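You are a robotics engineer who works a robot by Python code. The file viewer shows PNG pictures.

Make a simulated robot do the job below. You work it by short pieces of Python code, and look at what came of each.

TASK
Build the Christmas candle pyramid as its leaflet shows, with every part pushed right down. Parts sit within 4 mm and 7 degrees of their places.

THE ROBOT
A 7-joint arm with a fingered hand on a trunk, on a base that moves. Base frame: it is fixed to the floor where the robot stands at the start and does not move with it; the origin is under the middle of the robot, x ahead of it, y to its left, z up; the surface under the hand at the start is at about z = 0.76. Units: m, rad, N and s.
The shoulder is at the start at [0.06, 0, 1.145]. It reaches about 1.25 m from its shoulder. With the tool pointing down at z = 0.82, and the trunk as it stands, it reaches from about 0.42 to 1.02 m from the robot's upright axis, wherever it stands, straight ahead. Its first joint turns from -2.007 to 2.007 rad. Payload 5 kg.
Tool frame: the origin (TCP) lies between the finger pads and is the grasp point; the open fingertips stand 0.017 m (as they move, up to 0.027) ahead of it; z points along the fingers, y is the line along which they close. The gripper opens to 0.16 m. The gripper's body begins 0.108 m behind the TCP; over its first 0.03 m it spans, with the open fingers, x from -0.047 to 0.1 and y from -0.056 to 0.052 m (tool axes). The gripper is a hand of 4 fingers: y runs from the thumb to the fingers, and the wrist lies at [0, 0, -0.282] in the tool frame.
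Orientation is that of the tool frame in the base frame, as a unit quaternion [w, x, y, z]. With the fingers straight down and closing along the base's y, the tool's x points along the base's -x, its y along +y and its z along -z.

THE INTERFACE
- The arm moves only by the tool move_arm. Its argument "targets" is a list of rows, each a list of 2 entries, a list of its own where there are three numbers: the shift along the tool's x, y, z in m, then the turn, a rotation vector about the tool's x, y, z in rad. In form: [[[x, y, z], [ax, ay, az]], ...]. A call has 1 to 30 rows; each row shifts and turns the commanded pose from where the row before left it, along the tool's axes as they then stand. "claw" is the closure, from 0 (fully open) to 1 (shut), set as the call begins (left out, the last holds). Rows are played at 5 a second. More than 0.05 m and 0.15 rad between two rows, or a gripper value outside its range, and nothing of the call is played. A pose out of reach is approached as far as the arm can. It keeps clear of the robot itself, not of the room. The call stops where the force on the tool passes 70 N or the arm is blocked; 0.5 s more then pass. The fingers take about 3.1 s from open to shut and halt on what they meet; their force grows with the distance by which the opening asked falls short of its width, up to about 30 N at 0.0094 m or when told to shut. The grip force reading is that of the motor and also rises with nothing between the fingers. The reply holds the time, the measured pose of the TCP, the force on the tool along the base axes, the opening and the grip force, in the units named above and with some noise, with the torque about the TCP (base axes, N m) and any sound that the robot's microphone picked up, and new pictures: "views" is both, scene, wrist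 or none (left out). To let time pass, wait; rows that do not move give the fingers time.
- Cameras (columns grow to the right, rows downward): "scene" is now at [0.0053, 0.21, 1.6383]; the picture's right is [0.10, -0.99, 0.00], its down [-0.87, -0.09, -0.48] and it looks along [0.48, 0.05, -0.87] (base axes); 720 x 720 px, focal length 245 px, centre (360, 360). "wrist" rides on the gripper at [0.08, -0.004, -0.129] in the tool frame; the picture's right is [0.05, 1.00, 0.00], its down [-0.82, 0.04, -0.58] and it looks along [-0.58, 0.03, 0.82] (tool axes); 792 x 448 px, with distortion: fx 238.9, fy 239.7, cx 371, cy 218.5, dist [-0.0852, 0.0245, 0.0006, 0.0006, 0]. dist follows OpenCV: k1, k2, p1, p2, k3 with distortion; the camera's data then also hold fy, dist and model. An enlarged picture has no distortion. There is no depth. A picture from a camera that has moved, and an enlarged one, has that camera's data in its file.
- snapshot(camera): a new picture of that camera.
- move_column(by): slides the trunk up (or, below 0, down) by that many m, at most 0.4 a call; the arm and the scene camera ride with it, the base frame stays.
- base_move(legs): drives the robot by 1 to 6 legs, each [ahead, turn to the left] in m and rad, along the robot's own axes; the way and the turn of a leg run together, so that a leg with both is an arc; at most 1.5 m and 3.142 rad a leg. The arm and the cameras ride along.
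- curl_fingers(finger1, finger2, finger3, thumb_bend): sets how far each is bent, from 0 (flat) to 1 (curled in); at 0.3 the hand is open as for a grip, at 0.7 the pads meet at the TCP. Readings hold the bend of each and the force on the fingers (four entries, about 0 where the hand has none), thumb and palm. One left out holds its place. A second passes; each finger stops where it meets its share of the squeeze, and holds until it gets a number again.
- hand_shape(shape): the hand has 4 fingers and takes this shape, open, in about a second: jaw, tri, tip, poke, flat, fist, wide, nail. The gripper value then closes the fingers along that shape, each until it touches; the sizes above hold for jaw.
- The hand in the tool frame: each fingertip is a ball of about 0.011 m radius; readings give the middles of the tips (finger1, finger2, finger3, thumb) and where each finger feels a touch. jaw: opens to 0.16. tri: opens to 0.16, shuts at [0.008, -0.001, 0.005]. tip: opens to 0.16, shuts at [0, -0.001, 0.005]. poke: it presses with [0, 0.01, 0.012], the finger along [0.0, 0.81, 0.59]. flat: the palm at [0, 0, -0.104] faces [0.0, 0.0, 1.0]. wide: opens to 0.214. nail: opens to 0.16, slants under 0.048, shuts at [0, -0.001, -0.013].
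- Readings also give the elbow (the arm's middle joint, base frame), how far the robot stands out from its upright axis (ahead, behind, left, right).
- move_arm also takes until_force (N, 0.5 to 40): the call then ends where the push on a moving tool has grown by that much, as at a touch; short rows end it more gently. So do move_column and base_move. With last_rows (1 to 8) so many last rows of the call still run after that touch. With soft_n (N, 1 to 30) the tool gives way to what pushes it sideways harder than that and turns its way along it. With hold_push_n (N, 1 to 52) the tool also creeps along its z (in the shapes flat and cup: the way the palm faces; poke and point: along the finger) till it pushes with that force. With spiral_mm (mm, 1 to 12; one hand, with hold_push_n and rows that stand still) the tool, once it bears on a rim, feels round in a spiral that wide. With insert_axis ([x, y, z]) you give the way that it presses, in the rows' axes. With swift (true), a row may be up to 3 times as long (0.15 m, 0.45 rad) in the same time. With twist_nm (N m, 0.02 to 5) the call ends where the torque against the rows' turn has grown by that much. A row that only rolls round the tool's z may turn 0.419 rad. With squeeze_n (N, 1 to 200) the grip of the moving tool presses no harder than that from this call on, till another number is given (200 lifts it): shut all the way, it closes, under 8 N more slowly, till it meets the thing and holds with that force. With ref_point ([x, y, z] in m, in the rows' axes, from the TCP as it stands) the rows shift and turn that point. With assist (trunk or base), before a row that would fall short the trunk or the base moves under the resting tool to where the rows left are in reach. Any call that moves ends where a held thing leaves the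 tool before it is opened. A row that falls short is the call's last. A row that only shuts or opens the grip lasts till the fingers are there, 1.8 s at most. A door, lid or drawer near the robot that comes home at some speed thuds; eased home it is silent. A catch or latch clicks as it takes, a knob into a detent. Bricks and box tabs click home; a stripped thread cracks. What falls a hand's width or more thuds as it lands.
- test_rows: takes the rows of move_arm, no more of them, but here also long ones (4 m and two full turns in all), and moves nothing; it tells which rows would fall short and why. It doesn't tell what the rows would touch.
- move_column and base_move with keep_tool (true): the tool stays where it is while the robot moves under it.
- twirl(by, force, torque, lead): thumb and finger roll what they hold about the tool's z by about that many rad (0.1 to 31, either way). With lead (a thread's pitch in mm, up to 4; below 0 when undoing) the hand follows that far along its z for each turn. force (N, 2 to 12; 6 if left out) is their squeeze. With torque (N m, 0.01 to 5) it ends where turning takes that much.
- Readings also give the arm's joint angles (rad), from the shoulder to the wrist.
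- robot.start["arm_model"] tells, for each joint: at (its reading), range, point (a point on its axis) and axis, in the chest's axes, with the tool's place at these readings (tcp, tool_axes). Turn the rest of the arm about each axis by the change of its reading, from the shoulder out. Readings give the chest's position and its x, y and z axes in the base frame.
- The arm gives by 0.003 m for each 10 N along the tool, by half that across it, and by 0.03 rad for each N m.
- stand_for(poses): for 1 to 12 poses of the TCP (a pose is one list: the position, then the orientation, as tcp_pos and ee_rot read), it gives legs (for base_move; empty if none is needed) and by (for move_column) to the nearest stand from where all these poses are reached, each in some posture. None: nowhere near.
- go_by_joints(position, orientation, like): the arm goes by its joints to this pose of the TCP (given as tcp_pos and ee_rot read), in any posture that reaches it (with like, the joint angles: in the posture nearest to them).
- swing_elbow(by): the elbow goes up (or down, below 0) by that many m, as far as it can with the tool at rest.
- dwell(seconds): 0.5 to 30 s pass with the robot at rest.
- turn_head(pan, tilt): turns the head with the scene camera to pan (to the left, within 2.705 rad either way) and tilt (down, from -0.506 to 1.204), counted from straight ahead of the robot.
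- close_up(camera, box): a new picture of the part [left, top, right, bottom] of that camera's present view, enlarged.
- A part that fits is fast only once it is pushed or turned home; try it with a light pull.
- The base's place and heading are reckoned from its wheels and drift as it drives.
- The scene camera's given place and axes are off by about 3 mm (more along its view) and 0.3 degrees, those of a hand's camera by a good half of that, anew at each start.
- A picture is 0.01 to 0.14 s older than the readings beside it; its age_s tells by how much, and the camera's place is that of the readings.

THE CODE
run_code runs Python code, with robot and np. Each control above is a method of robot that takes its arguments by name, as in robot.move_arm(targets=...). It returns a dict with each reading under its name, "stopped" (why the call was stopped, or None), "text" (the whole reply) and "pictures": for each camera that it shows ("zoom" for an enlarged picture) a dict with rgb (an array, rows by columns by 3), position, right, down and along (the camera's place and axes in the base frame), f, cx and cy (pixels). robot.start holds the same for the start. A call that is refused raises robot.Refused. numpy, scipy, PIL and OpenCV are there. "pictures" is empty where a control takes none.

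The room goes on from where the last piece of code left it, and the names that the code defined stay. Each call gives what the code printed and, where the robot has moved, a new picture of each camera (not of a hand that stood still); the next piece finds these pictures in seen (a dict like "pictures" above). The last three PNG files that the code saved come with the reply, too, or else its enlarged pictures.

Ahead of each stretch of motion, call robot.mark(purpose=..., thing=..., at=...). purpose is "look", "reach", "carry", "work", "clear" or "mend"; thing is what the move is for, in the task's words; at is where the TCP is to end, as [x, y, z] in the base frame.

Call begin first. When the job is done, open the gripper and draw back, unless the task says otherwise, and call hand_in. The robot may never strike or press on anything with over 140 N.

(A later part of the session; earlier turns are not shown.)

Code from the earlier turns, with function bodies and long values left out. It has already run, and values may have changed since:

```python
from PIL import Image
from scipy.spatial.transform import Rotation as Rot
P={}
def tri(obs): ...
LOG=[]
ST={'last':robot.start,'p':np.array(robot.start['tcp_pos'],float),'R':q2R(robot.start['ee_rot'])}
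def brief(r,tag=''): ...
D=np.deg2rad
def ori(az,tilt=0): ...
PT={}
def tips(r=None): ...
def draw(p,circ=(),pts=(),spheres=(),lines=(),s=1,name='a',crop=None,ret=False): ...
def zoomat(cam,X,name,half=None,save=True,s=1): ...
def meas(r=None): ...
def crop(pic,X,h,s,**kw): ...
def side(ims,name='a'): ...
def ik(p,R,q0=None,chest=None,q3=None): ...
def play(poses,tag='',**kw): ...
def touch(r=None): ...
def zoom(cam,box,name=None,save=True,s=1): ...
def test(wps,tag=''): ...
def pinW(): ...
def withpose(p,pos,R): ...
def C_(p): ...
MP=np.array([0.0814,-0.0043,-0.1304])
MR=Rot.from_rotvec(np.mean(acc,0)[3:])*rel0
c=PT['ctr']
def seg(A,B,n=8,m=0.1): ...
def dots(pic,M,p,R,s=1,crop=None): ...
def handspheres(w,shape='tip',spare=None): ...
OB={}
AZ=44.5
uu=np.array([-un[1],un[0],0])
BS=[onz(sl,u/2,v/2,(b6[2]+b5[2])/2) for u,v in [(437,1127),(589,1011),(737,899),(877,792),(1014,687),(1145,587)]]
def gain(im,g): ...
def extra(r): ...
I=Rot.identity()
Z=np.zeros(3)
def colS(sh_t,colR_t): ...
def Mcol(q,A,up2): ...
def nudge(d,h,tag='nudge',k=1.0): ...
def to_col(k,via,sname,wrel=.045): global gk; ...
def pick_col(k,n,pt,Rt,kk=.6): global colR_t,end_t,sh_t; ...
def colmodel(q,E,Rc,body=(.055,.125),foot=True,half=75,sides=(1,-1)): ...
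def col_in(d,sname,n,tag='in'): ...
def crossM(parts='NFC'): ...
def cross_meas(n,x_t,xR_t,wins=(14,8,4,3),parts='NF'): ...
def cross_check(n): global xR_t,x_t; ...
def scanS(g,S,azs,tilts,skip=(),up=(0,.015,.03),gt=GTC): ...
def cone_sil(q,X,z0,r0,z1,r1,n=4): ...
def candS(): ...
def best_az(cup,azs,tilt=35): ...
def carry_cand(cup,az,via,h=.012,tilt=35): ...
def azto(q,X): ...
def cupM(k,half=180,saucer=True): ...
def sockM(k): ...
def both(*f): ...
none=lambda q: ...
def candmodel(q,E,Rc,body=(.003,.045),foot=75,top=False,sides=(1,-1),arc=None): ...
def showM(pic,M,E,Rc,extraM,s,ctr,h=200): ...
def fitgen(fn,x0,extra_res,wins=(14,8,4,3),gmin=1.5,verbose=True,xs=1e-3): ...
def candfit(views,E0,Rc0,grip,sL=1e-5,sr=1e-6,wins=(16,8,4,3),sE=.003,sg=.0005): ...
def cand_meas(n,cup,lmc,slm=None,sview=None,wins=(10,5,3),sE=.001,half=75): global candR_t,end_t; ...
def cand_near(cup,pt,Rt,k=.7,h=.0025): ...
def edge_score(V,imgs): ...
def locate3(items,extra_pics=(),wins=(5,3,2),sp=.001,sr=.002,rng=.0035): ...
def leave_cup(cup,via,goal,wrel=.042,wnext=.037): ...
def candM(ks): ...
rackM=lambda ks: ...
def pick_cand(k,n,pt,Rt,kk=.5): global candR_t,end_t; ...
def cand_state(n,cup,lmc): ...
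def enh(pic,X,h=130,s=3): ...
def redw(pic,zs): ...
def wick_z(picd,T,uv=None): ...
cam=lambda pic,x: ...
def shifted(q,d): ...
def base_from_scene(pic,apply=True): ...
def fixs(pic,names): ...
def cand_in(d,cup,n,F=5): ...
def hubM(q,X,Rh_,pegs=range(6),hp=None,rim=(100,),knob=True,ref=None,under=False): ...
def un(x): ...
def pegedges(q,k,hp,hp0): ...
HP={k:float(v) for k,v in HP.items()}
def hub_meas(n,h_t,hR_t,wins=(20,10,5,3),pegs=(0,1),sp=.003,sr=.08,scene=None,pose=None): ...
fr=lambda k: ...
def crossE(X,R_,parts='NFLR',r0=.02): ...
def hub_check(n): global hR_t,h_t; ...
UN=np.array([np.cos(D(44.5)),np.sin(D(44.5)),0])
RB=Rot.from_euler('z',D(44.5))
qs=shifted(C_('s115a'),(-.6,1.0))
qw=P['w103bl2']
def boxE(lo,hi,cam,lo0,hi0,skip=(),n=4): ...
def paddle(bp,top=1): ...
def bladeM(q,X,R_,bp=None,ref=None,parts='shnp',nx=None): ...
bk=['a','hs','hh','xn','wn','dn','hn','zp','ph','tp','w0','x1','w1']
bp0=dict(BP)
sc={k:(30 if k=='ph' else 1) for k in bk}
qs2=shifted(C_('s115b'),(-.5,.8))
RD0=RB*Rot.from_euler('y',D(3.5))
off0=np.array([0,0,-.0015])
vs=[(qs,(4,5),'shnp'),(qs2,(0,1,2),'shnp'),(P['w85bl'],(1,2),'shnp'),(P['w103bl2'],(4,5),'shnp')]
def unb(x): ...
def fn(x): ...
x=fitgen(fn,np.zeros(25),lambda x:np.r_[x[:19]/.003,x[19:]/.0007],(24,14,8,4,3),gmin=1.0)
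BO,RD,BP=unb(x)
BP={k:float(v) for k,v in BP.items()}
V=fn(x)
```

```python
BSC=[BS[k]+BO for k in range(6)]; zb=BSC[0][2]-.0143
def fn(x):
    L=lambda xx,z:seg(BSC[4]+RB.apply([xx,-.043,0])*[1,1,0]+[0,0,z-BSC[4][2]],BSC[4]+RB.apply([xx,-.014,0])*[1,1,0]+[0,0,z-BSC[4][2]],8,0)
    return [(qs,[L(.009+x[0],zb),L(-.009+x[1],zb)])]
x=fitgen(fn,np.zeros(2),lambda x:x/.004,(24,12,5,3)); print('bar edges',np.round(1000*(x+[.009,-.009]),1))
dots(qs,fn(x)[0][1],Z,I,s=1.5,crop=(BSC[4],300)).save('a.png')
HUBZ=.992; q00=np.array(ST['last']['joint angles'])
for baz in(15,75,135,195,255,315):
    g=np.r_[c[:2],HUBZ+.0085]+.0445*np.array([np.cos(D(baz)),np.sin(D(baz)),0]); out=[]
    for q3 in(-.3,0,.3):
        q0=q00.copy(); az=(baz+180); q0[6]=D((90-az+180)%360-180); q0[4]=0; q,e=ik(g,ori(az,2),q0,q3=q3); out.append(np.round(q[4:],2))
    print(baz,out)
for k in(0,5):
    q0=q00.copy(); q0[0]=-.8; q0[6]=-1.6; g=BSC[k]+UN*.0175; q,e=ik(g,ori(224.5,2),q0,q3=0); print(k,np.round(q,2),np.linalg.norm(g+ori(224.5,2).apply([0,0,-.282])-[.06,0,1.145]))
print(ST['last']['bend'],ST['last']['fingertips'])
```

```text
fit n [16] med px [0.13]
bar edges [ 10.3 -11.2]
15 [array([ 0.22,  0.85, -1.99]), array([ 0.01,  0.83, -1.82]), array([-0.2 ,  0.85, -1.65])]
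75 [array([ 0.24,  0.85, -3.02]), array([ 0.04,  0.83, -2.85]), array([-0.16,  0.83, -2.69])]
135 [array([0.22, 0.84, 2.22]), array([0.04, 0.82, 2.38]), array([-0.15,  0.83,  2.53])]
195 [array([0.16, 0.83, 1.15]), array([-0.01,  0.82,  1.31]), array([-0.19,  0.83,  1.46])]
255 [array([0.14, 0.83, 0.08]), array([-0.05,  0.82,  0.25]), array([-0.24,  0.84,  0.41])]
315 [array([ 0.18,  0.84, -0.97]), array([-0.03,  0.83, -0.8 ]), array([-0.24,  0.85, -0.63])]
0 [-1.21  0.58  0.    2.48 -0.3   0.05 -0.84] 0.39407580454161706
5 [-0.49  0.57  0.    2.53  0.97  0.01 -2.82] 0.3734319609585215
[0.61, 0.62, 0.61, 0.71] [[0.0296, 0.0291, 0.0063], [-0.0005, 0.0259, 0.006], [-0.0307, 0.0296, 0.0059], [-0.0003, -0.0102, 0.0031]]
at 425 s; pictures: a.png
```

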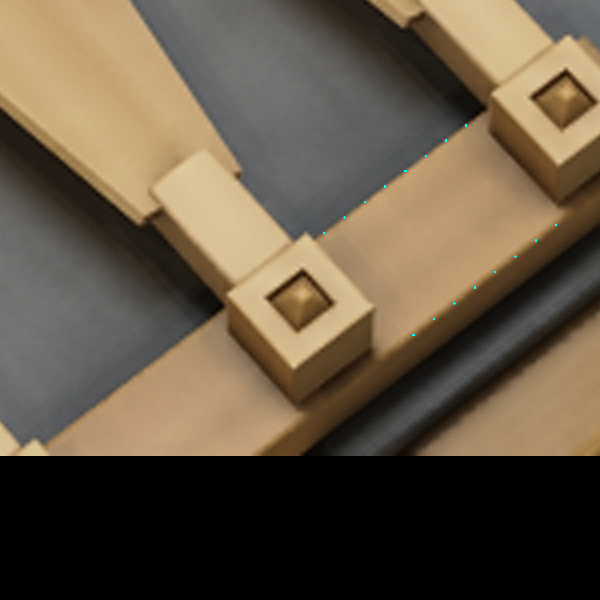

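```python
zoomat('scene',meas()[0],'s116',half=20,save=False); zoom('wrist',[330,125,462,200],'w116',save=False); zoom('wrist',[320,160,452,235],'w116b',save=False)
ft=np.array(ST['last']['fingertips']); S=handspheres(.03,'jaw'); print(S[np.abs(S[:,3]-.002)<1e-9].round(4))
side([gain(draw('s116',ret=True,s=1.3),2.2),gain(crop('s89',PT['cFL']+[0,0,.05],300,7),2)],'b')
side([gain(crop('s102',PT['cFR']+[0,0,.05],300,7),2),gain(crop('s58',np.array([.788,.005,.977]),300,7),2),gain(crop('s83',np.array([.70,-.056,.98]),300,6),2)],'a')
```

```text
[[-0.005   0.0277  0.0173  0.002 ]
 [ 0.005   0.0277  0.0173  0.002 ]
 [-0.007  -0.0334  0.0173  0.002 ]
 [ 0.007  -0.0334  0.0173  0.002 ]
 [ 0.025   0.0277  0.0173  0.002 ]
 [ 0.035   0.0277  0.0173  0.002 ]
 [-0.035   0.0277  0.0173  0.002 ]
 [-0.025   0.0277  0.0173  0.002 ]]
at 425 s; pictures: b.png, a.png
```

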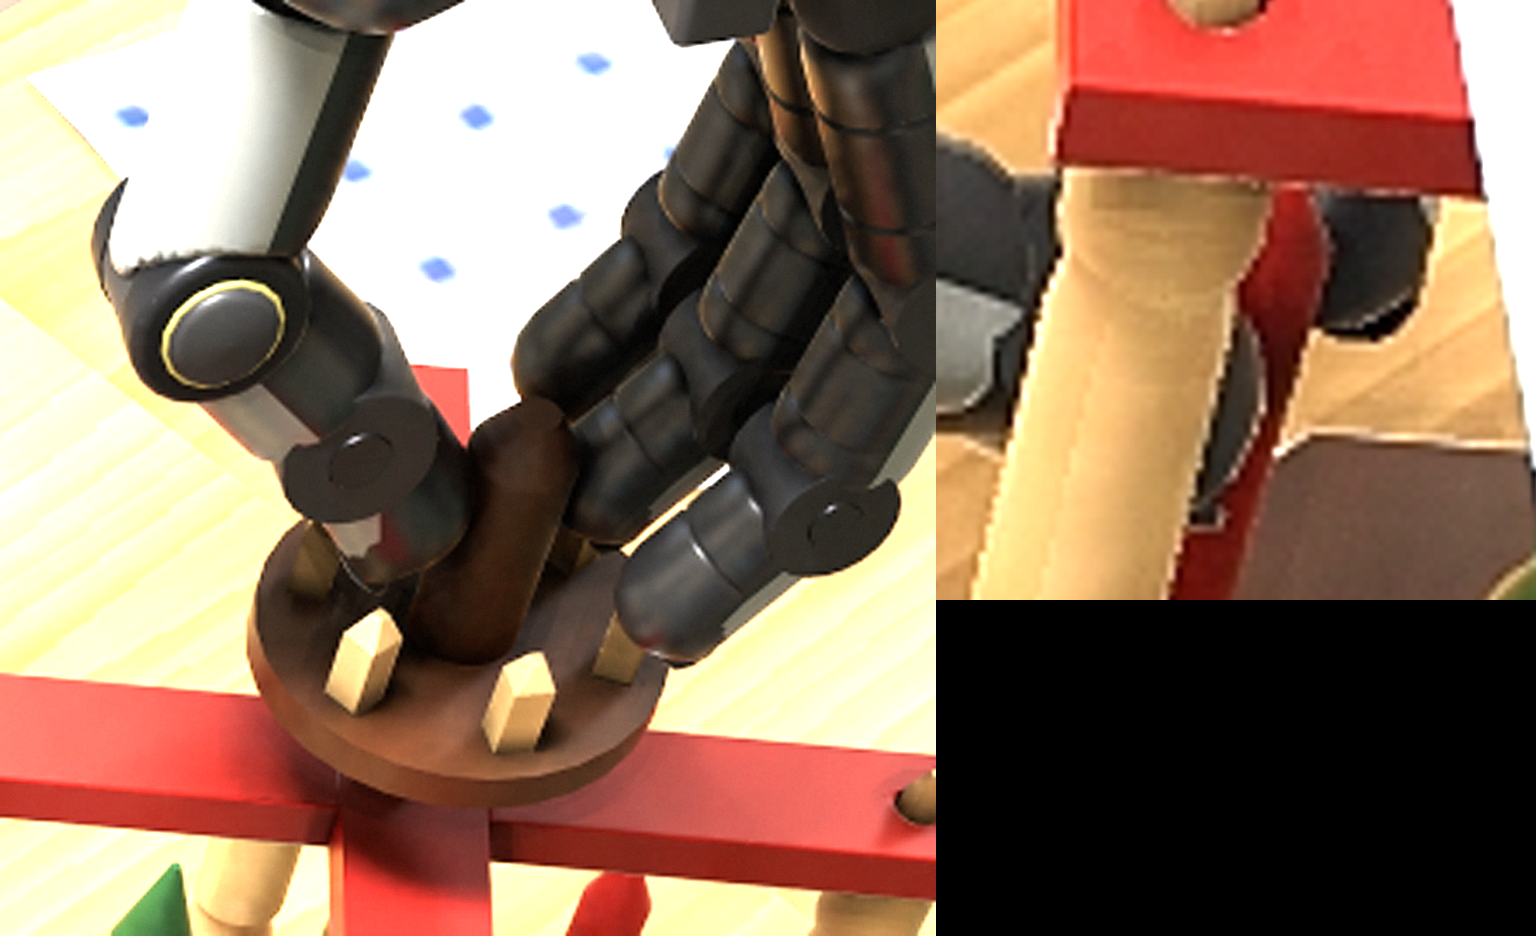

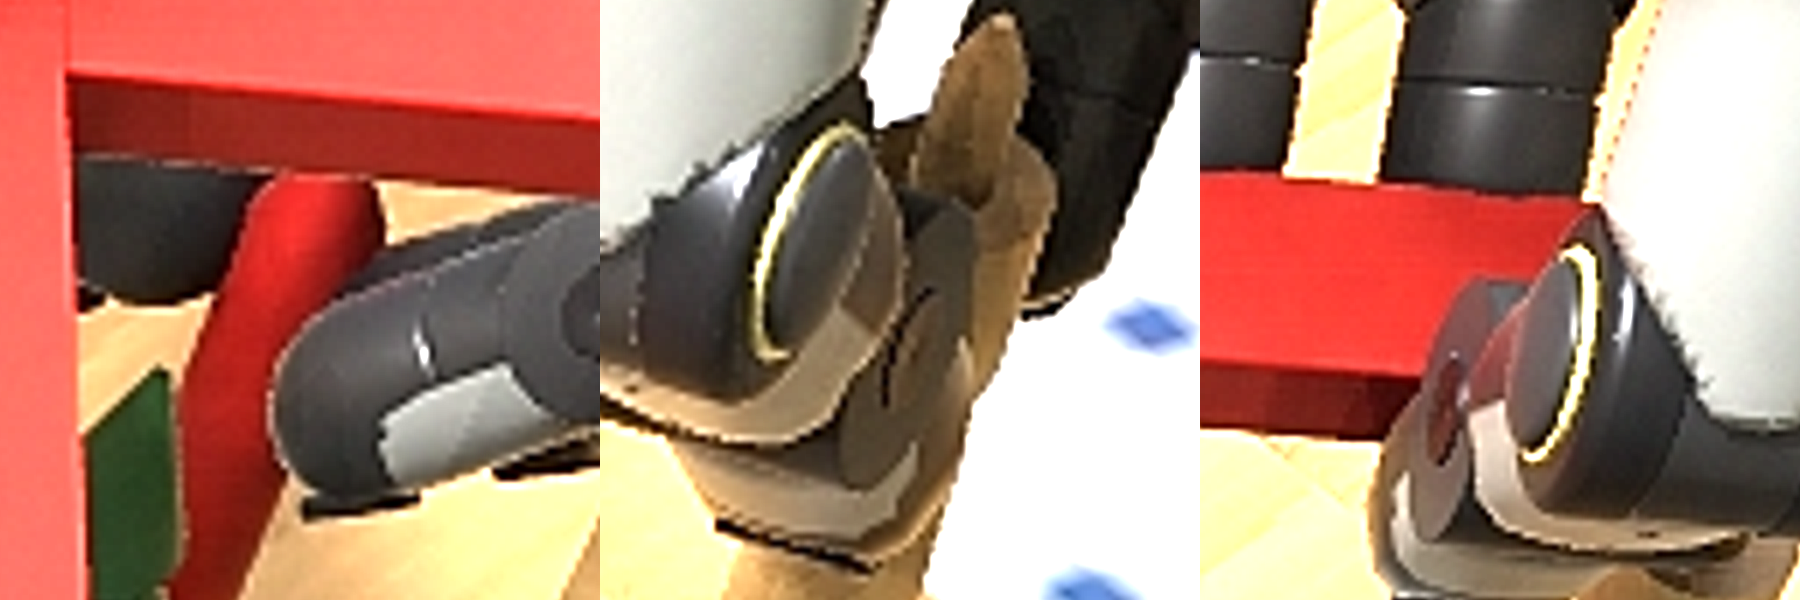

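```python
import inspect
print(ST['last']['text']); print(ST['p'],ST['R'].as_quat()); print(BSC,BP,HP,UN,RB.as_rotvec(),RD.as_rotvec()); print(MP,MR.as_rotvec()); print(robot.start['arm_model']); print({k:len(v) for k,v in OB.items()}); print(OB['blade0'],OB.get('racks'))
```

```text
time: 425.3
tcp_pos: [0.7004, 0.0117, 1.0274]
ee_rot: [0.055, 0.992, 0.111, -0.031]
force: [-0.4, 0.2, 0.8]
wrist_torque: [0.03, -0.02, 0.01]
width: 0.0348
grasp_force: 13.1
shape: fingers
bend: [0.61, 0.62, 0.61, 0.71]
finger forces: [0.0, 13.0, 0.0, 0.0, 13.1, 0.1]
fingertips: [[0.0296, 0.0291, 0.0063], [-0.0005, 0.0259, 0.006], [-0.0307, 0.0296, 0.0059], [-0.0003, -0.0102, 0.0031]]
touch: [-, [0.0003, 0.0176, 0.0052], -, [0.0004, 0.0006, 0.0037]]
joint angles: [-0.288, 0.499, -0.288, 1.77, 0.026, 0.942, 1.363]
elbow: [0.3259, 0.0665, 1.561]
joints allow a turn about the tool's z of: [2.443, -5.236]
trunk travel left (down, up): [-0.497, 0.493]
robot x, y, heading: [0.0049, 0.0022, 0.001]
stands out: [0.812, 0.31, 0.35, 0.35]
chest position: [-0.0001, -0.0, 1.1429]
chest axes: [[1.0, 0.0, 0.0], [0.0, 1.0, -0.0001], [0.0, 0.0001, 1.0]]
head pan, tilt: [0.101, 1.065]
stopped in row 5: the force on the tool changed by as much as was asked; the commanded pose now lies on the row's line, as far along as the tool got
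[0.7007 0.0128 1.027 ] [ 0.9918  0.1107 -0.033   0.0549]
[array([0.1926, 0.3581, 0.7991]), array([0.2296, 0.3205, 0.7991]), array([0.2669, 0.2824, 0.7991]), array([0.3037, 0.245 , 0.7991]), array([0.3412, 0.207 , 0.7991]), array([0.3783, 0.1694, 0.7991])] {'a': 0.007984400642492524, 'hs': 0.014025562974580685, 'hh': 0.0038152326703172544, 'xn': 0.029740335251327056, 'wn': 0.0059358450512628285, 'dn': 0.0016407499110127606, 'hn': 0.010911212929554725, 'zp': -0.006815940296806713, 'ph': 0.4829127457574512, 'tp': 0.0024112712739291185, 'x0': 0.026, 'w0': 0.010919071253538108, 'x1': 0.10002294524588931, 'w1': 0.024799146600968828} {'R': 0.03587523402464382, 'rp': 0.02705543790146862, 'hw': 0.0035309604179976284, 'z1': 0.014031315372991762, 'z2': 0.01917612041101845, 'tw': 0.001, 'kr': 0.009216959905054955, 'k1': 0.038376883535167966, 'k2': 0.04697825358757713, 'kt': 0.003968244615921213, 'th': 0.006} [0.7133 0.7009 0.    ] [0.     0.     0.7767] [-0.025   0.0488  0.7774]
[ 0.0814 -0.0043 -0.1304] [-0.4901 -0.4694  1.4673]
{'at': [-0.13683, 0.34086, 0.48066, 1.91096, -0.19338, 0.9348, -0.86149], 'range': [[-1.95477, 1.95477], [-0.31416, 2.70526], [-2.56563, 2.56563], [0.03491, 2.56563], [-2.86234, 2.86234], [-2.00713, 2.00713], [-3.00197, 3.00197]], 'point': [[0.0599, -0.0002, -0.0999], [0.0599, -0.0002, 0.0001], [0.1095, 0.0066, 0.1412], [0.2583, 0.0472, 0.4578], [0.3728, 0.1346, 0.4043], [0.5641, 0.2988, 0.2182], [0.5641, 0.2988, 0.1482]], 'axis': [[0.0001, 0.0002, -1.0], [-0.1364, 0.9906, 0.0002], [0.3312, 0.0455, 0.9425], [-0.5526, 0.8189, 0.1547], [0.6105, 0.5241, -0.5938], [-0.6514, 0.7588, 0.0], [0.0001, 0.0001, -1.0]], 'slides': [False, False, False, False, False, False, False], 'tcp': [0.5641, 0.2989, -0.0635], 'tool_axes': [[-1.0, -0.0001, -0.0001], [-0.0001, 1.0, 0.0001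], [0.0001, 0.0001, -1.0]]}
{'mat': 1, 'racks': 4, 'blade0': 2, 'blade1': 2, 'blade2': 2, 'blade3': 2, 'blade4': 2, 'blade5': 2, 'leaflet': 11, 'base': 9, 'shaft': 1, 'disc': 2, 'ptree2': 4, 'ptree1': 4, 'ptree0': 4, 'pcolsF': 2, 'pcolsR': 2, 'pcolsL': 2, 'pcolsN': 2, 'pcross': 2, 'pcandcFL': 2, 'pcandcNL': 2, 'shakers': 2, 'pcandcFR': 2, 'pcandcNR': 2, 'hubstand': 1}
[('b', array([0.2033, 0.3688]), np.float64(0.7766715171374766), 0.024, 0.009, 0.7664, np.float64(0.7992795934538034)), ('b', array([0.2497, 0.4144]), np.float64(0.7766715171374766), 0.045, 0.02, 0.7664, np.float64(0.8042795934538034))] [('b', array([0.4495, 0.5058]), np.float64(0.7766715171374766), 0.016, 0.1, 0.7664, 0.79), ('b', array([0.3763, 0.4688]), np.float64(0.7766715171374766), 0.014, 0.072, 0.7664, 0.781), ('b', array([0.3321, 0.4186]), np.float64(0.7766715171374766), 0.015, 0.077, 0.7664, 0.7873), ('c', array([0.5164, 0.1663]), 0.016, 0.7664, 0.792)]
at 425 s; pictures: none, as the robot has not moved
```

```python
s=robot.snapshot(camera='scene')['pictures']['scene']; P['s200']=s; Image.fromarray(s['rgb']).resize((1080,1080),Image.BICUBIC).save('a.png')
zoomat('scene',[0.32,0.29,0.79],'sbl',half=60)
w=robot.snapshot(camera='wrist')['pictures']['wrist']; Image.fromarray(w['rgb']).save('b.png')
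print(OB['leaflet'][:2])
```

```text
[('b', array([0.7043, 0.414 ]), np.float64(0.7766715171374766), 0.01, 0.22, 0.7664, 0.7924), ('b', array([0.7146, 0.4242]), np.float64(0.7766715171374766), 0.01, 0.22, 0.7664, 0.8184)]
at 425 s; pictures: a.png, sbl.png, b.png
```

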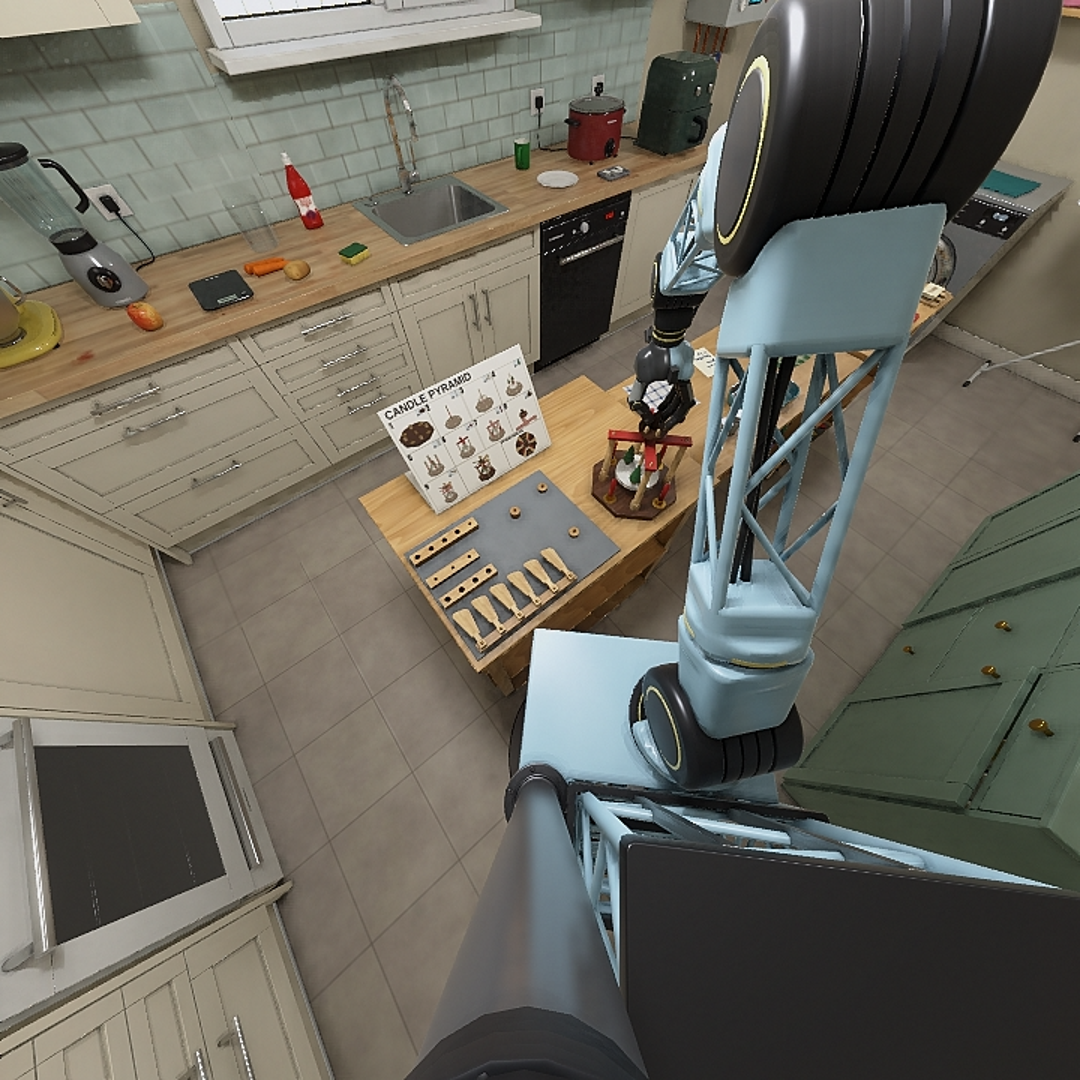

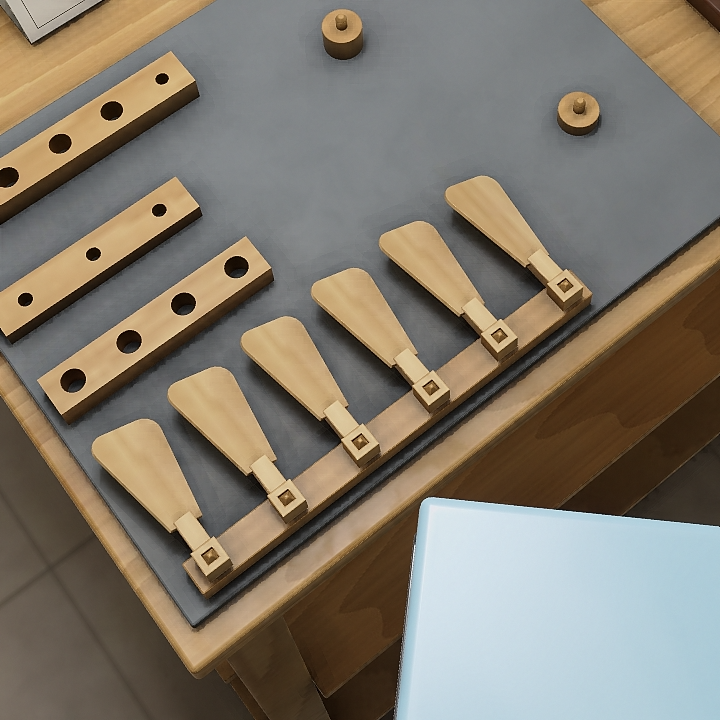

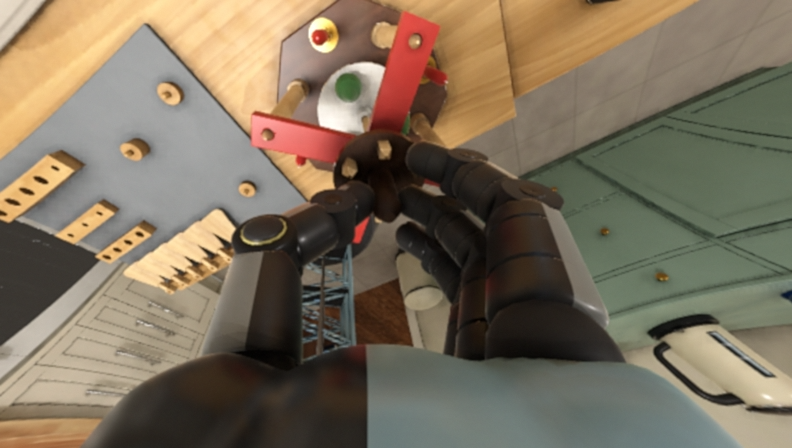

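```python
seenb={}
for tag,r in LOG:
    b=r['bend']; ft=r['fingertips']; ff=r['finger forces']
    for i in (0,1,2,3):
        f=ff[i] if i<3 else ff[4]
        if f<0.2: seenb.setdefault((min(i,3)==3,round(b[i],2)),(tag,r['shape'],np.round(np.array(ft[i])*1000,1)))
for k in sorted(seenb): print(k,seenb[k])
for dz in (0,-.15,-.2,-.25,-.3):
    ch=[0,0,1.143+dz]; out=[]
    for i in (0,3,5):
      for t in (0,4):
        g=BSC[i]+UN*.018+[0,0,0]; q,e=ik(g,ori(224.5,t),[-.7,.1,0,2.2,0,.5,-1.5],ch,0.0); out.append((i,t,np.round(q[[1,3,5]],2).tolist(),round(e,3)))
    print(dz,out)
print(ori(224.5,4).apply([0,0,1]))
```

```text
(False, 0.01) ('to disc', 'tip', array([ 30.3, 124.8, -14.6]))
(False, 0.02) ('down', 'tip', array([ 29. , 122.8, -12.8]))
(False, 0.03) ('', 'tip', array([ 30.3, 122.2, -12.1]))
(False, 0.05) ('open', 'tip', array([ 30.5, 120.4,  -9.7]))
(False, 0.07) ('open', 'tip', array([-30.4, 118.1,  -9.9]))
(False, 0.1) ('onto', 'tip', array([ 30.6, 115.5,  -7.3]))
(False, 0.12) ('onto', 'tip', array([-29.6, 113.3,  -5.6]))
(False, 0.17) ('firm', 'tip', array([ 29.8, 105. ,  -0.8]))
(False, 0.18) ('close', 'tip', array([ 29.9, 103.2,   2.2]))
(False, 0.22) ('carry', 'tip', array([ 29.6, 100.7,   3.1]))
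(False, 0.27) ('jaw', 'jaw', array([30.2, 94.6,  4.9]))
(False, 0.29) ('jaw', 'jaw', array([-30.1,  92.2,   5.9]))
(False, 0.3) ('', 'tip', array([ 0.3, 90.1,  6.9]))
(False, 0.31) ('jaw', 'jaw', array([-0.1, 89.4,  6.8]))
(False, 0.33) ('open', 'tip', array([ 0.5, 83.4,  7.9]))
(False, 0.45) ('to disc', 'tip', array([-0.1, 60. ,  6.4]))
(False, 0.55) ('down', 'tip', array([ 0. , 39.7,  6. ]))
(False, 0.58) ('hover', 'jaw', array([30.6, 34.8,  5.9]))
(False, 0.59) ('hover shaft', 'tip', array([-0.6, 34.3,  6. ]))
(False, 0.6) ('away', 'tip', array([ 0. , 31.1,  6.2]))
(False, 0.61) ('release', 'jaw', array([30.7, 28.4,  7.3]))
(False, 0.62) ('down', 'tip', array([-0.5, 26. ,  5.9]))
(False, 0.63) ('onto', 'jaw', array([30. , 25.6,  7.6]))
(False, 0.64) ('hover', 'jaw', array([-0.1, 22.6,  6.3]))
(False, 0.65) ('loosen', 'jaw', array([29.8, 19.8,  7.5]))
(False, 0.66) ('back', 'jaw', array([29.8, 19.4,  6.2]))
(False, 0.67) ('lift', 'jaw', array([29.3, 16.7,  6.2]))
(False, 0.68) ('lift', 'jaw', array([-30. ,  14.8,   6.2]))
(False, 0.69) ('carry', 'fingers', array([29.5, 15.2,  4.8]))
(False, 0.7) ('curl', 'fingers', array([30.2, 12.4,  3.6]))
(False, 0.71) ('close', 'jaw', array([30.2,  8.3,  4.9]))
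(False, 0.72) ('insert', 'tip', array([0.3, 6.5, 4. ]))
(False, 0.73) ('lift', 'jaw', array([30.6,  1.8,  2.4]))
(False, 0.74) ('lift', 'jaw', array([-29.5,  -0.3,   3.3]))
(True, 0.25) ('', 'tip', array([ -0.2, -93. ,   4.1]))
(True, 0.29) ('col', 'jaw', array([  0. , -93.3,   3.6]))
(True, 0.3) ('joints', 'jaw', array([  0.3, -92.4,   4.2]))
(True, 0.31) ('jaw', 'jaw', array([  0.4, -89.1,   5.8]))
(True, 0.32) ('open', 'tip', array([  0.1, -84.5,   7.3]))
(True, 0.45) ('to disc', 'tip', array([  0.6, -62.4,   3.9]))
(True, 0.55) ('hover shaft', 'tip', array([  0.3, -41.8,   3.9]))
(True, 0.58) ('hover', 'jaw', array([  0.1, -37.4,   3.9]))
(True, 0.59) ('release', 'jaw', array([ -0.2, -35. ,   3.5]))
(True, 0.6) ('away', 'tip', array([  0.5, -31.7,   4.6]))
(True, 0.61) ('release', 'jaw', array([  0.4, -29.8,   4. ]))
(True, 0.62) ('down', 'tip', array([  0.2, -29.5,   5.2]))
(True, 0.63) ('onto', 'jaw', array([ -0.5, -26.8,   3.7]))
(True, 0.65) ('loosen', 'jaw', array([ -0.9, -21.5,   3.6]))
(True, 0.67) ('open', 'jaw', array([  0.1, -19.4,   4.7]))
(True, 0.69) ('insert', 'tip', array([  0.2, -10. ,   2.5]))
0 [(0, 0, [0.59, 2.46, 0.1], np.float64(0.0)), (0, 4, [0.58, 2.5, 0.03], np.float64(0.0)), (3, 0, [0.57, 2.54, 0.03], np.float64(0.0)), (3, 4, [0.57, 2.58, -0.08], np.float64(0.0)), (5, 0, [0.58, 2.51, 0.06], np.float64(0.0)), (5, 4, [0.57, 2.55, -0.05], np.float64(0.0))]
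-0.15 [(0, 0, [0.22, 2.45, 0.47], np.float64(0.0)), (0, 4, [0.19, 2.49, 0.39], np.float64(0.0)), (3, 0, [0.17, 2.53, 0.45], np.float64(0.0)), (3, 4, [0.14, 2.57, 0.36], np.float64(0.0)), (5, 0, [0.19, 2.5, 0.46], np.float64(0.0)), (5, 4, [0.16, 2.54, 0.37], np.float64(0.0))]
-0.2 [(0, 0, [0.11, 2.42, 0.61], np.float64(0.0)), (0, 4, [0.09, 2.46, 0.54], np.float64(0.0)), (3, 0, [0.06, 2.49, 0.59], np.float64(0.0)), (3, 4, [0.02, 2.54, 0.51], np.float64(0.0)), (5, 0, [0.08, 2.46, 0.6], np.float64(0.0)), (5, 4, [0.05, 2.5, 0.52], np.float64(0.0))]
-0.25 [(0, 0, [0.02, 2.38, 0.74], np.float64(0.0)), (0, 4, [-0.01, 2.41, 0.67], np.float64(0.0)), (3, 0, [-0.04, 2.45, 0.74], np.float64(0.0)), (3, 4, [-0.08, 2.49, 0.66], np.float64(0.0)), (5, 0, [-0.01, 2.42, 0.74], np.float64(0.0)), (5, 4, [-0.05, 2.46, 0.67], np.float64(0.0))]
-0.3 [(0, 0, [-0.05, 2.32, 0.87], np.float64(0.0)), (0, 4, [-0.09, 2.36, 0.81], np.float64(0.0)), (3, 0, [-0.12, 2.39, 0.87], np.float64(0.0)), (3, 4, [-0.16, 2.43, 0.8], np.float64(0.0)), (5, 0, [-0.09, 2.36, 0.87], np.float64(0.0)), (5, 4, [-0.13, 2.4, 0.8], np.float64(0.0))]
[ 0.0498  0.0489 -0.9976]
at 425 s; pictures: none, as the robot has not moved
```

```python
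HUBC=np.array([.7017,.0033,.992]); HYAW=14.3
robot.mark(purpose='clear',thing='hub',at=[.70,.007,1.08])
ty=ST['R'].apply([0,1,0]); ty[2]=0; ty/=np.linalg.norm(ty); p0=ST['p'].copy()
r=play([(p0+ty*.0008,ST['R']),(p0+ty*.0016,ST['R'])],'ease',squeeze_n=17); print(r['bend'],tips(),touch(),extra(r))
```

```text
ease t 426.1 tcp [0.6983 0.0111 1.0285] err_mm [-2.7 -0.1  1.5] rot_mrad [ 0. -4.  1.] F [0.1, 0.1, -0.6] Tq [0.01, -0.03, 0.0] w 0.0348 gf 12.5 ff [0.0, 12.9, 0.1, 0.0, 12.9, 0.0] stop None
[0.61, 0.62, 0.61, 0.71] (array([-0.0005,  0.0259,  0.006 ]), array([-0.0003, -0.0102,  0.0031]))  [-, [0.0006, 0.0186, 0.0054], -, [-0.0003, 0.0006, 0.0038]] []
at 426 s; pictures: scene, wrist
```

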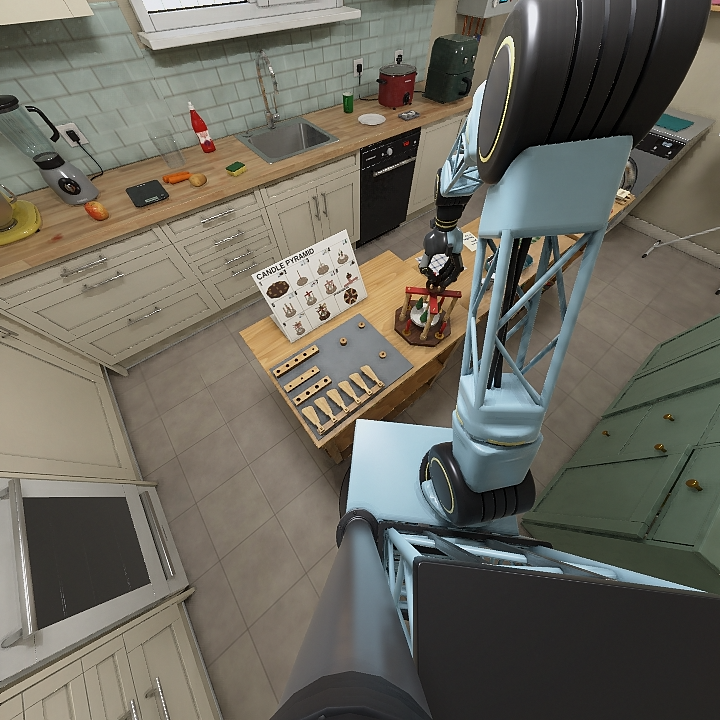

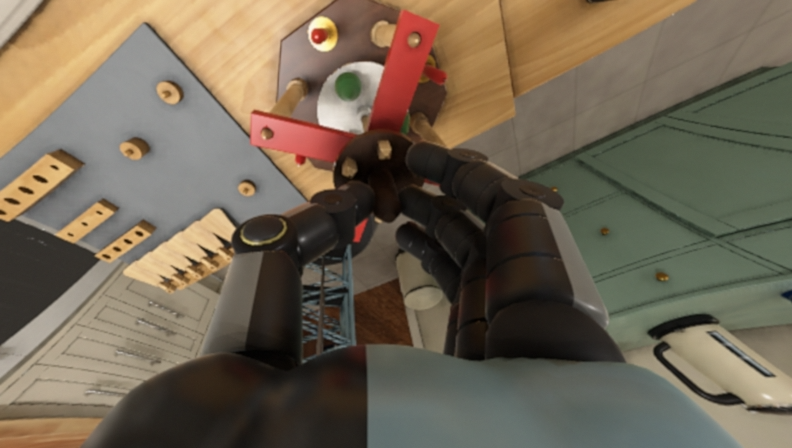

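```python
p0=ST['p'].copy()
r=play([(p0+ty*.0005,ST['R']),(p0+ty*.001,ST['R'])],'ease',squeeze_n=7); print(r['bend'],tips(),touch(),extra(r))
for tag,x_ in LOG:
    if x_['shape']=='fingers': print(tag,x_['time'],x_['bend'],x_['finger forces'],np.round(np.array(x_['fingertips'])[[1,3],1]*1000,1),x_['force'])
```

```text
ease t 426.8 tcp [0.7002 0.0091 1.0276] err_mm [-1.1 -1.2  0.6] rot_mrad [ 0. -4.  1.] F [-0.2, 0.0, 0.0] Tq [0.02, 0.02, -0.01] w 0.0348 gf 8.8 ff [0.0, 8.3, 0.0, 0.1, 8.4, 0.0] stop None
[0.61, 0.62, 0.61, 0.71] (array([0.0001, 0.0271, 0.0064]), array([-0.0003, -0.0102,  0.0031]))  [-, [-0.0001, 0.0193, 0.005], -, [0.0001, 0.0003, 0.0035]] []
curl 128.3 [0.7, 0.65, 0.72, 0.67] [0.0, 8.4, 0.0, 0.0, 8.5, 0.1] [ 19.2 -15.3] [0.0, 0.4, -0.1]
carry 134.3 [0.69, 0.66, 0.71, 0.67] [0.0, 8.3, 0.1, 0.0, 8.2, 0.1] [ 19.2 -15.7] [0.0, 0.3, 0.3]
near 135.7 [0.69, 0.66, 0.71, 0.67] [0.0, 9.2, 0.0, 0.1, 9.1, 0.1] [ 19.2 -15.7] [0.3, 0.2, 3.2]
ease 136.7 [0.69, 0.66, 0.71, 0.67] [0.1, 8.3, 0.0, 0.0, 8.4, 0.0] [ 19.2 -15.7] [0.6, -0.1, -0.4]
in 138.2 [0.69, 0.66, 0.71, 0.67] [0.0, 9.0, 0.0, 0.1, 8.9, 0.0] [ 19.2 -15.7] [0.3, -0.4, 2.7]
slide 139.6 [0.69, 0.66, 0.71, 0.67] [0.0, 8.4, 0.1, 0.0, 8.3, 0.0] [ 19.2 -15.7] [-0.5, 0.2, -0.3]
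in 143.1 [0.69, 0.66, 0.71, 0.67] [0.1, 8.6, 0.0, 0.0, 8.5, 0.1] [ 19.2 -15.7] [-0.2, 0.6, 0.6]
press 144.3 [0.69, 0.66, 0.71, 0.67] [0.0, 10.0, 0.0, 0.1, 9.8, 0.0] [ 19.2 -16.5] [0.2, 1.2, 4.8]
ease 145.2 [0.69, 0.66, 0.71, 0.67] [0.1, 8.4, 0.0, 0.1, 8.4, 0.1] [ 19.2 -15.7] [0.0, 0.0, 0.3]
curl 154.2 [0.63, 0.67, 0.63, 0.68] [0.0, 4.9, 0.0, 0.1, 7.7, 0.0] [ 18.4 -17.2] [0.3, -0.8, 3.8]
carry 160.7 [0.63, 0.67, 0.63, 0.68] [0.0, 5.2, 0.1, 0.0, 4.9, 0.0] [ 18.4 -17.2] [-1.5, 0.0, -0.3]
carry 161.9 [0.63, 0.67, 0.63, 0.68] [0.1, 5.1, 0.0, 0.0, 4.9, 0.0] [ 18.4 -17.2] [0.2, -0.2, -0.4]
near 163.4 [0.63, 0.67, 0.63, 0.68] [0.0, 5.1, 0.0, 0.0, 5.0, 0.1] [ 18.4 -17.2] [-0.4, 0.4, 0.1]
in 166.5 [0.63, 0.67, 0.63, 0.68] [0.0, 5.8, 0.1, 0.1, 5.5, 0.0] [ 17.9 -17.2] [0.4, 0.4, 1.2]
curl 174.5 [0.63, 0.66, 0.63, 0.67] [0.0, 6.3, 0.0, 0.0, 7.4, 0.0] [ 19.  -17.4] [0.7, -0.1, 1.5]
carry 181.0 [0.63, 0.66, 0.63, 0.67] [0.0, 6.5, 0.1, 0.0, 6.4, 0.0] [ 19. -17.] [0.3, 0.5, -0.9]
carry 184.7 [0.63, 0.66, 0.63, 0.67] [0.1, 6.5, 0.1, 0.0, 6.4, 0.0] [ 19. -17.] [-0.3, 0.9, -0.5]
tree0 near 186.0 [0.63, 0.66, 0.63, 0.67] [0.0, 6.4, 0.0, 0.0, 6.3, 0.0] [ 19. -17.] [0.1, -0.3, 0.5]
tree0 in 189.1 [0.63, 0.67, 0.63, 0.67] [0.0, 7.0, 0.0, 0.0, 6.9, 0.0] [ 19.4 -17. ] [0.1, -1.0, 1.3]
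pinch 200.7 [0.62, 0.64, 0.61, 0.69] [0.0, 12.7, 0.0, 0.1, 12.8, 0.0] [ 23.5 -12.2] [-0.9, -0.2, 0.4]
lift col0 202.8 [0.62, 0.64, 0.61, 0.69] [0.0, 12.7, 0.1, 0.0, 12.7, 0.0] [ 23.5 -12.2] [0.6, 0.2, -1.0]
carry col0 207.1 [0.62, 0.64, 0.61, 0.7] [0.0, 12.7, 0.0, 0.0, 12.7, 0.0] [ 23.5 -12.2] [-0.5, 0.8, 0.3]
col0 near 208.3 [0.62, 0.64, 0.61, 0.7] [0.0, 12.7, 0.0, 0.1, 12.6, 0.1] [ 23.5 -12.2] [0.2, 0.5, -1.2]
nudge 209.0 [0.62, 0.64, 0.61, 0.7] [0.0, 12.7, 0.0, 0.0, 12.7, 0.1] [ 23.5 -12.2] [-0.1, -0.3, -0.6]
col0 in 212.1 [0.62, 0.64, 0.61, 0.7] [0.1, 13.2, 0.0, 0.1, 13.3, 0.0] [ 23.5 -12.2] [0.1, 0.0, 2.1]
press 213.5 [0.62, 0.64, 0.61, 0.7] [0.1, 13.4, 0.1, 0.0, 13.5, 0.0] [ 24.2 -12.2] [0.4, 0.2, 2.1]
tighten 231.3 [0.67, 0.65, 0.68, 0.69] [0.0, 11.7, 0.0, 0.0, 11.7, 0.0] [ 20.4 -11.4] [0.1, 0.0, -0.7]
near 232.9 [0.67, 0.65, 0.68, 0.69] [0.1, 11.8, 0.0, 0.0, 11.7, 0.0] [ 20.4 -11.4] [0.2, 0.5, -0.3]
in 236.3 [0.67, 0.65, 0.68, 0.69] [0.0, 12.3, 0.0, 0.0, 12.3, 0.1] [ 21.  -11.4] [-0.6, -0.5, 1.3]
pinch 246.4 [0.6, 0.63, 0.6, 0.7] [0.1, 12.6, 0.0, 0.0, 12.2, 0.0] [ 23.5 -11.4] [0.4, 0.2, 1.1]
lift 248.4 [0.6, 0.63, 0.6, 0.7] [0.1, 12.6, 0.0, 0.0, 12.6, 0.1] [ 25.1 -11.4] [-0.7, 0.0, 0.5]
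carry 252.5 [0.6, 0.63, 0.6, 0.7] [0.0, 12.5, 0.1, 0.1, 12.5, 0.1] [ 25.1 -11.4] [0.0, -0.7, 0.0]
near 253.9 [0.6, 0.63, 0.6, 0.7] [0.0, 12.5, 0.1, 0.0, 12.5, 0.0] [ 25.1 -11.4] [-0.7, 0.5, -0.7]
in 257.4 [0.6, 0.63, 0.6, 0.71] [0.0, 12.9, 0.0, 0.1, 12.6, 0.0] [25.3 -9.8] [-0.3, -1.0, 1.1]
pinch 267.0 [0.6, 0.63, 0.6, 0.7] [0.0, 13.5, 0.1, 0.0, 13.2, 0.1] [ 23.5 -12.1] [1.0, -0.1, 0.4]
lift 269.1 [0.6, 0.63, 0.6, 0.7] [0.0, 13.7, 0.0, 0.0, 13.7, 0.0] [ 23.5 -11.1] [-0.2, 0.6, -0.1]
carry 273.6 [0.6, 0.63, 0.6, 0.7] [0.0, 13.5, 0.0, 0.0, 13.6, 0.0] [ 23.5 -11.1] [-0.4, 0.8, -0.8]
near 274.8 [0.6, 0.63, 0.6, 0.7] [0.0, 13.5, 0.0, 0.0, 13.5, 0.0] [ 23.5 -11.1] [-0.7, 0.3, -0.1]
in 278.1 [0.6, 0.63, 0.6, 0.7] [0.1, 13.9, 0.1, 0.0, 14.0, 0.0] [ 23.5 -11.1] [0.5, 0.1, 1.4]
pinch 308.6 [0.61, 0.65, 0.61, 0.72] [0.0, 10.2, 0.0, 0.0, 10.9, 0.0] [ 22.  -10.2] [-0.6, -0.6, 2.0]
lift 310.4 [0.61, 0.65, 0.61, 0.71] [0.1, 9.4, 0.0, 0.1, 9.3, 0.1] [22.  -9.2] [0.5, 0.5, 0.4]
carry 314.9 [0.61, 0.65, 0.61, 0.71] [0.0, 9.6, 0.1, 0.0, 9.4, 0.1] [22.  -9.2] [0.0, 1.0, 0.8]
near 316.1 [0.61, 0.65, 0.61, 0.71] [0.0, 9.5, 0.0, 0.1, 9.5, 0.0] [22.  -9.2] [-0.2, 0.1, -0.9]
in 319.6 [0.61, 0.65, 0.61, 0.72] [0.0, 10.2, 0.0, 0.0, 10.1, 0.0] [22.  -9.2] [0.0, 0.2, 1.3]
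pinch 329.4 [0.6, 0.65, 0.6, 0.71] [0.0, 10.6, 0.0, 0.0, 10.7, 0.0] [ 20.9 -10.4] [-0.3, -0.1, 1.8]
lift 331.4 [0.6, 0.65, 0.6, 0.71] [0.0, 10.4, 0.0, 0.0, 10.3, 0.1] [ 20.9 -10.4] [-0.5, 0.2, -0.4]
carry 335.1 [0.6, 0.65, 0.6, 0.71] [0.0, 10.3, 0.1, 0.0, 10.3, 0.1] [ 20.9 -10.4] [0.4, 0.8, -0.2]
near 336.2 [0.6, 0.65, 0.6, 0.71] [0.0, 10.2, 0.0, 0.1, 10.3, 0.0] [ 20.9 -10.4] [-0.3, 0.2, -0.1]
in 338.1 [0.6, 0.65, 0.6, 0.71] [0.0, 10.6, 0.0, 0.0, 10.6, 0.1] [ 20.9 -10.4] [0.0, 0.2, -0.1]
spiral 357.1 [0.6, 0.65, 0.6, 0.71] [0.0, 10.8, 0.0, 0.1, 10.8, 0.0] [22.3 -8.7] [0.1, -0.6, 1.3]
pinch 366.3 [0.61, 0.64, 0.61, 0.72] [0.1, 9.3, 0.0, 0.1, 9.5, 0.1] [22.7 -9.5] [-0.3, 0.4, 2.7]
lift 368.1 [0.61, 0.64, 0.61, 0.72] [0.0, 9.7, 0.0, 0.0, 9.7, 0.0] [22.7 -9.5] [-0.2, 0.5, -0.2]
carry 374.4 [0.61, 0.64, 0.61, 0.72] [0.1, 9.0, 0.1, 0.0, 9.1, 0.0] [22.7 -9.5] [1.1, 0.2, 0.0]
near 375.5 [0.61, 0.64, 0.61, 0.72] [0.0, 9.0, 0.0, 0.0, 9.0, 0.0] [22.7 -9.5] [0.2, -0.1, -0.7]
in 378.6 [0.61, 0.64, 0.61, 0.72] [0.0, 10.2, 0.1, 0.0, 9.8, 0.0] [23.3 -9. ] [-1.5, -0.4, 1.9]
pinch 390.2 [0.61, 0.64, 0.61, 0.71] [0.0, 10.5, 0.1, 0.0, 10.9, 0.0] [23.3 -9.6] [0.3, 0.6, 2.0]
lift 392.1 [0.61, 0.64, 0.61, 0.7] [0.1, 10.0, 0.0, 0.0, 9.9, 0.1] [23.8 -7.9] [-0.2, 0.3, -0.6]
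carry 398.3 [0.61, 0.63, 0.61, 0.7] [0.0, 9.8, 0.0, 0.0, 9.9, 0.0] [23.8 -7.1] [0.2, 0.2, 0.2]
near 399.8 [0.61, 0.63, 0.61, 0.7] [0.0, 9.8, 0.1, 0.0, 9.9, 0.0] [23.8 -7.1] [0.1, 0.0, -0.5]
in 403.1 [0.61, 0.63, 0.61, 0.7] [0.0, 10.3, 0.0, 0.0, 10.7, 0.0] [23.8 -7.1] [-0.1, -0.1, 1.9]
pinch 414.1 [0.61, 0.63, 0.61, 0.7] [0.0, 12.4, 0.1, 0.0, 15.5, 0.0] [ 23.4 -11.5] [-1.1, 2.1, 2.3]
lift 416.1 [0.61, 0.63, 0.61, 0.71] [0.1, 12.9, 0.0, 0.1, 12.9, 0.0] [ 25.2 -11.1] [-0.1, -0.7, -0.6]
carry 420.0 [0.61, 0.63, 0.61, 0.71] [0.1, 12.9, 0.0, 0.0, 12.9, 0.0] [ 25.2 -11.1] [0.3, -0.7, -0.5]
onto shaft 423.9 [0.61, 0.62, 0.61, 0.71] [0.1, 12.9, 0.0, 0.1, 12.8, 0.0] [ 25.9 -10.2] [0.5, -0.1, 1.1]
press 425.3 [0.61, 0.62, 0.61, 0.71] [0.0, 13.0, 0.0, 0.0, 13.1, 0.1] [ 25.9 -10.2] [-0.4, 0.2, 0.8]
ease 426.1 [0.61, 0.62, 0.61, 0.71] [0.0, 12.9, 0.1, 0.0, 12.9, 0.0] [ 25.9 -10.2] [0.1, 0.1, -0.6]
ease 426.8 [0.61, 0.62, 0.61, 0.71] [0.0, 8.3, 0.0, 0.1, 8.4, 0.0] [ 27.1 -10.2] [-0.2, 0.0, 0.0]
at 427 s; pictures: scene, wrist
```

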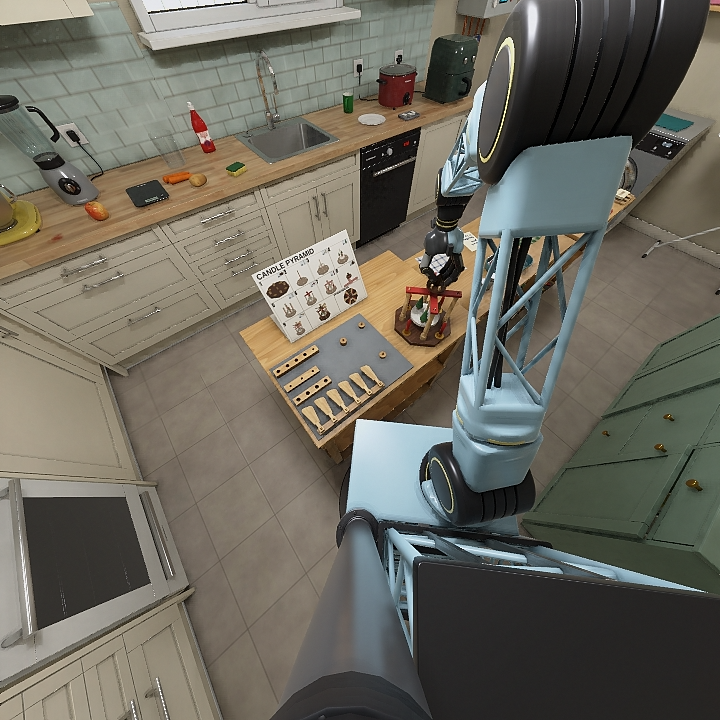

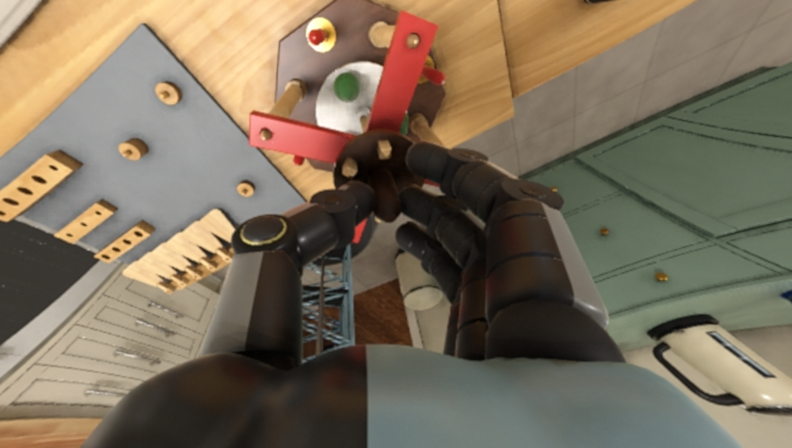

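```python
r=robot.curl_fingers(finger1=0.0,finger2=.585,finger3=.54,thumb_bend=.655); brief(r,'release'); print(r['bend'],np.round(np.array(r['fingertips'])*1000,1),touch(),extra(r))
zoom('wrist',[200,40,560,244],'whr'); zoomat('scene',c+[0,0,0.13],'shr')
G0=BSC[0]+UN*.018
print(test([(ST['p']+[0,0,.05],ST['R']),([.6,.08,1.10],ori(50,0)),([.4,.25,1.10],ori(150,0)),([G0[0],G0[1],1.09],ori(224.5,0))]))
```

```text
release t 428.0 tcp [0.7    0.0093 1.0277] err_mm [-1.3 -1.   0.7] rot_mrad [ 0. -4.  1.] F [0.3, 0.6, -0.4] Tq [-0.03, 0.02, 0.02] w 0.0584 gf 0.1 ff [0.0, 0.0, 0.1, 0.0, 0.0, 0.0] stop None
[0.53, 0.58, 0.55, 0.65] [[ 30.1  44.6   7.8]
 [ -0.1  34.2   5.6]
 [-29.8  40.8   5.6]
 [ -0.4 -22.4   3.7]] None []
 every row is in reach
True
at 428 s; pictures: scene, wrist, whr.png, shr.png
```

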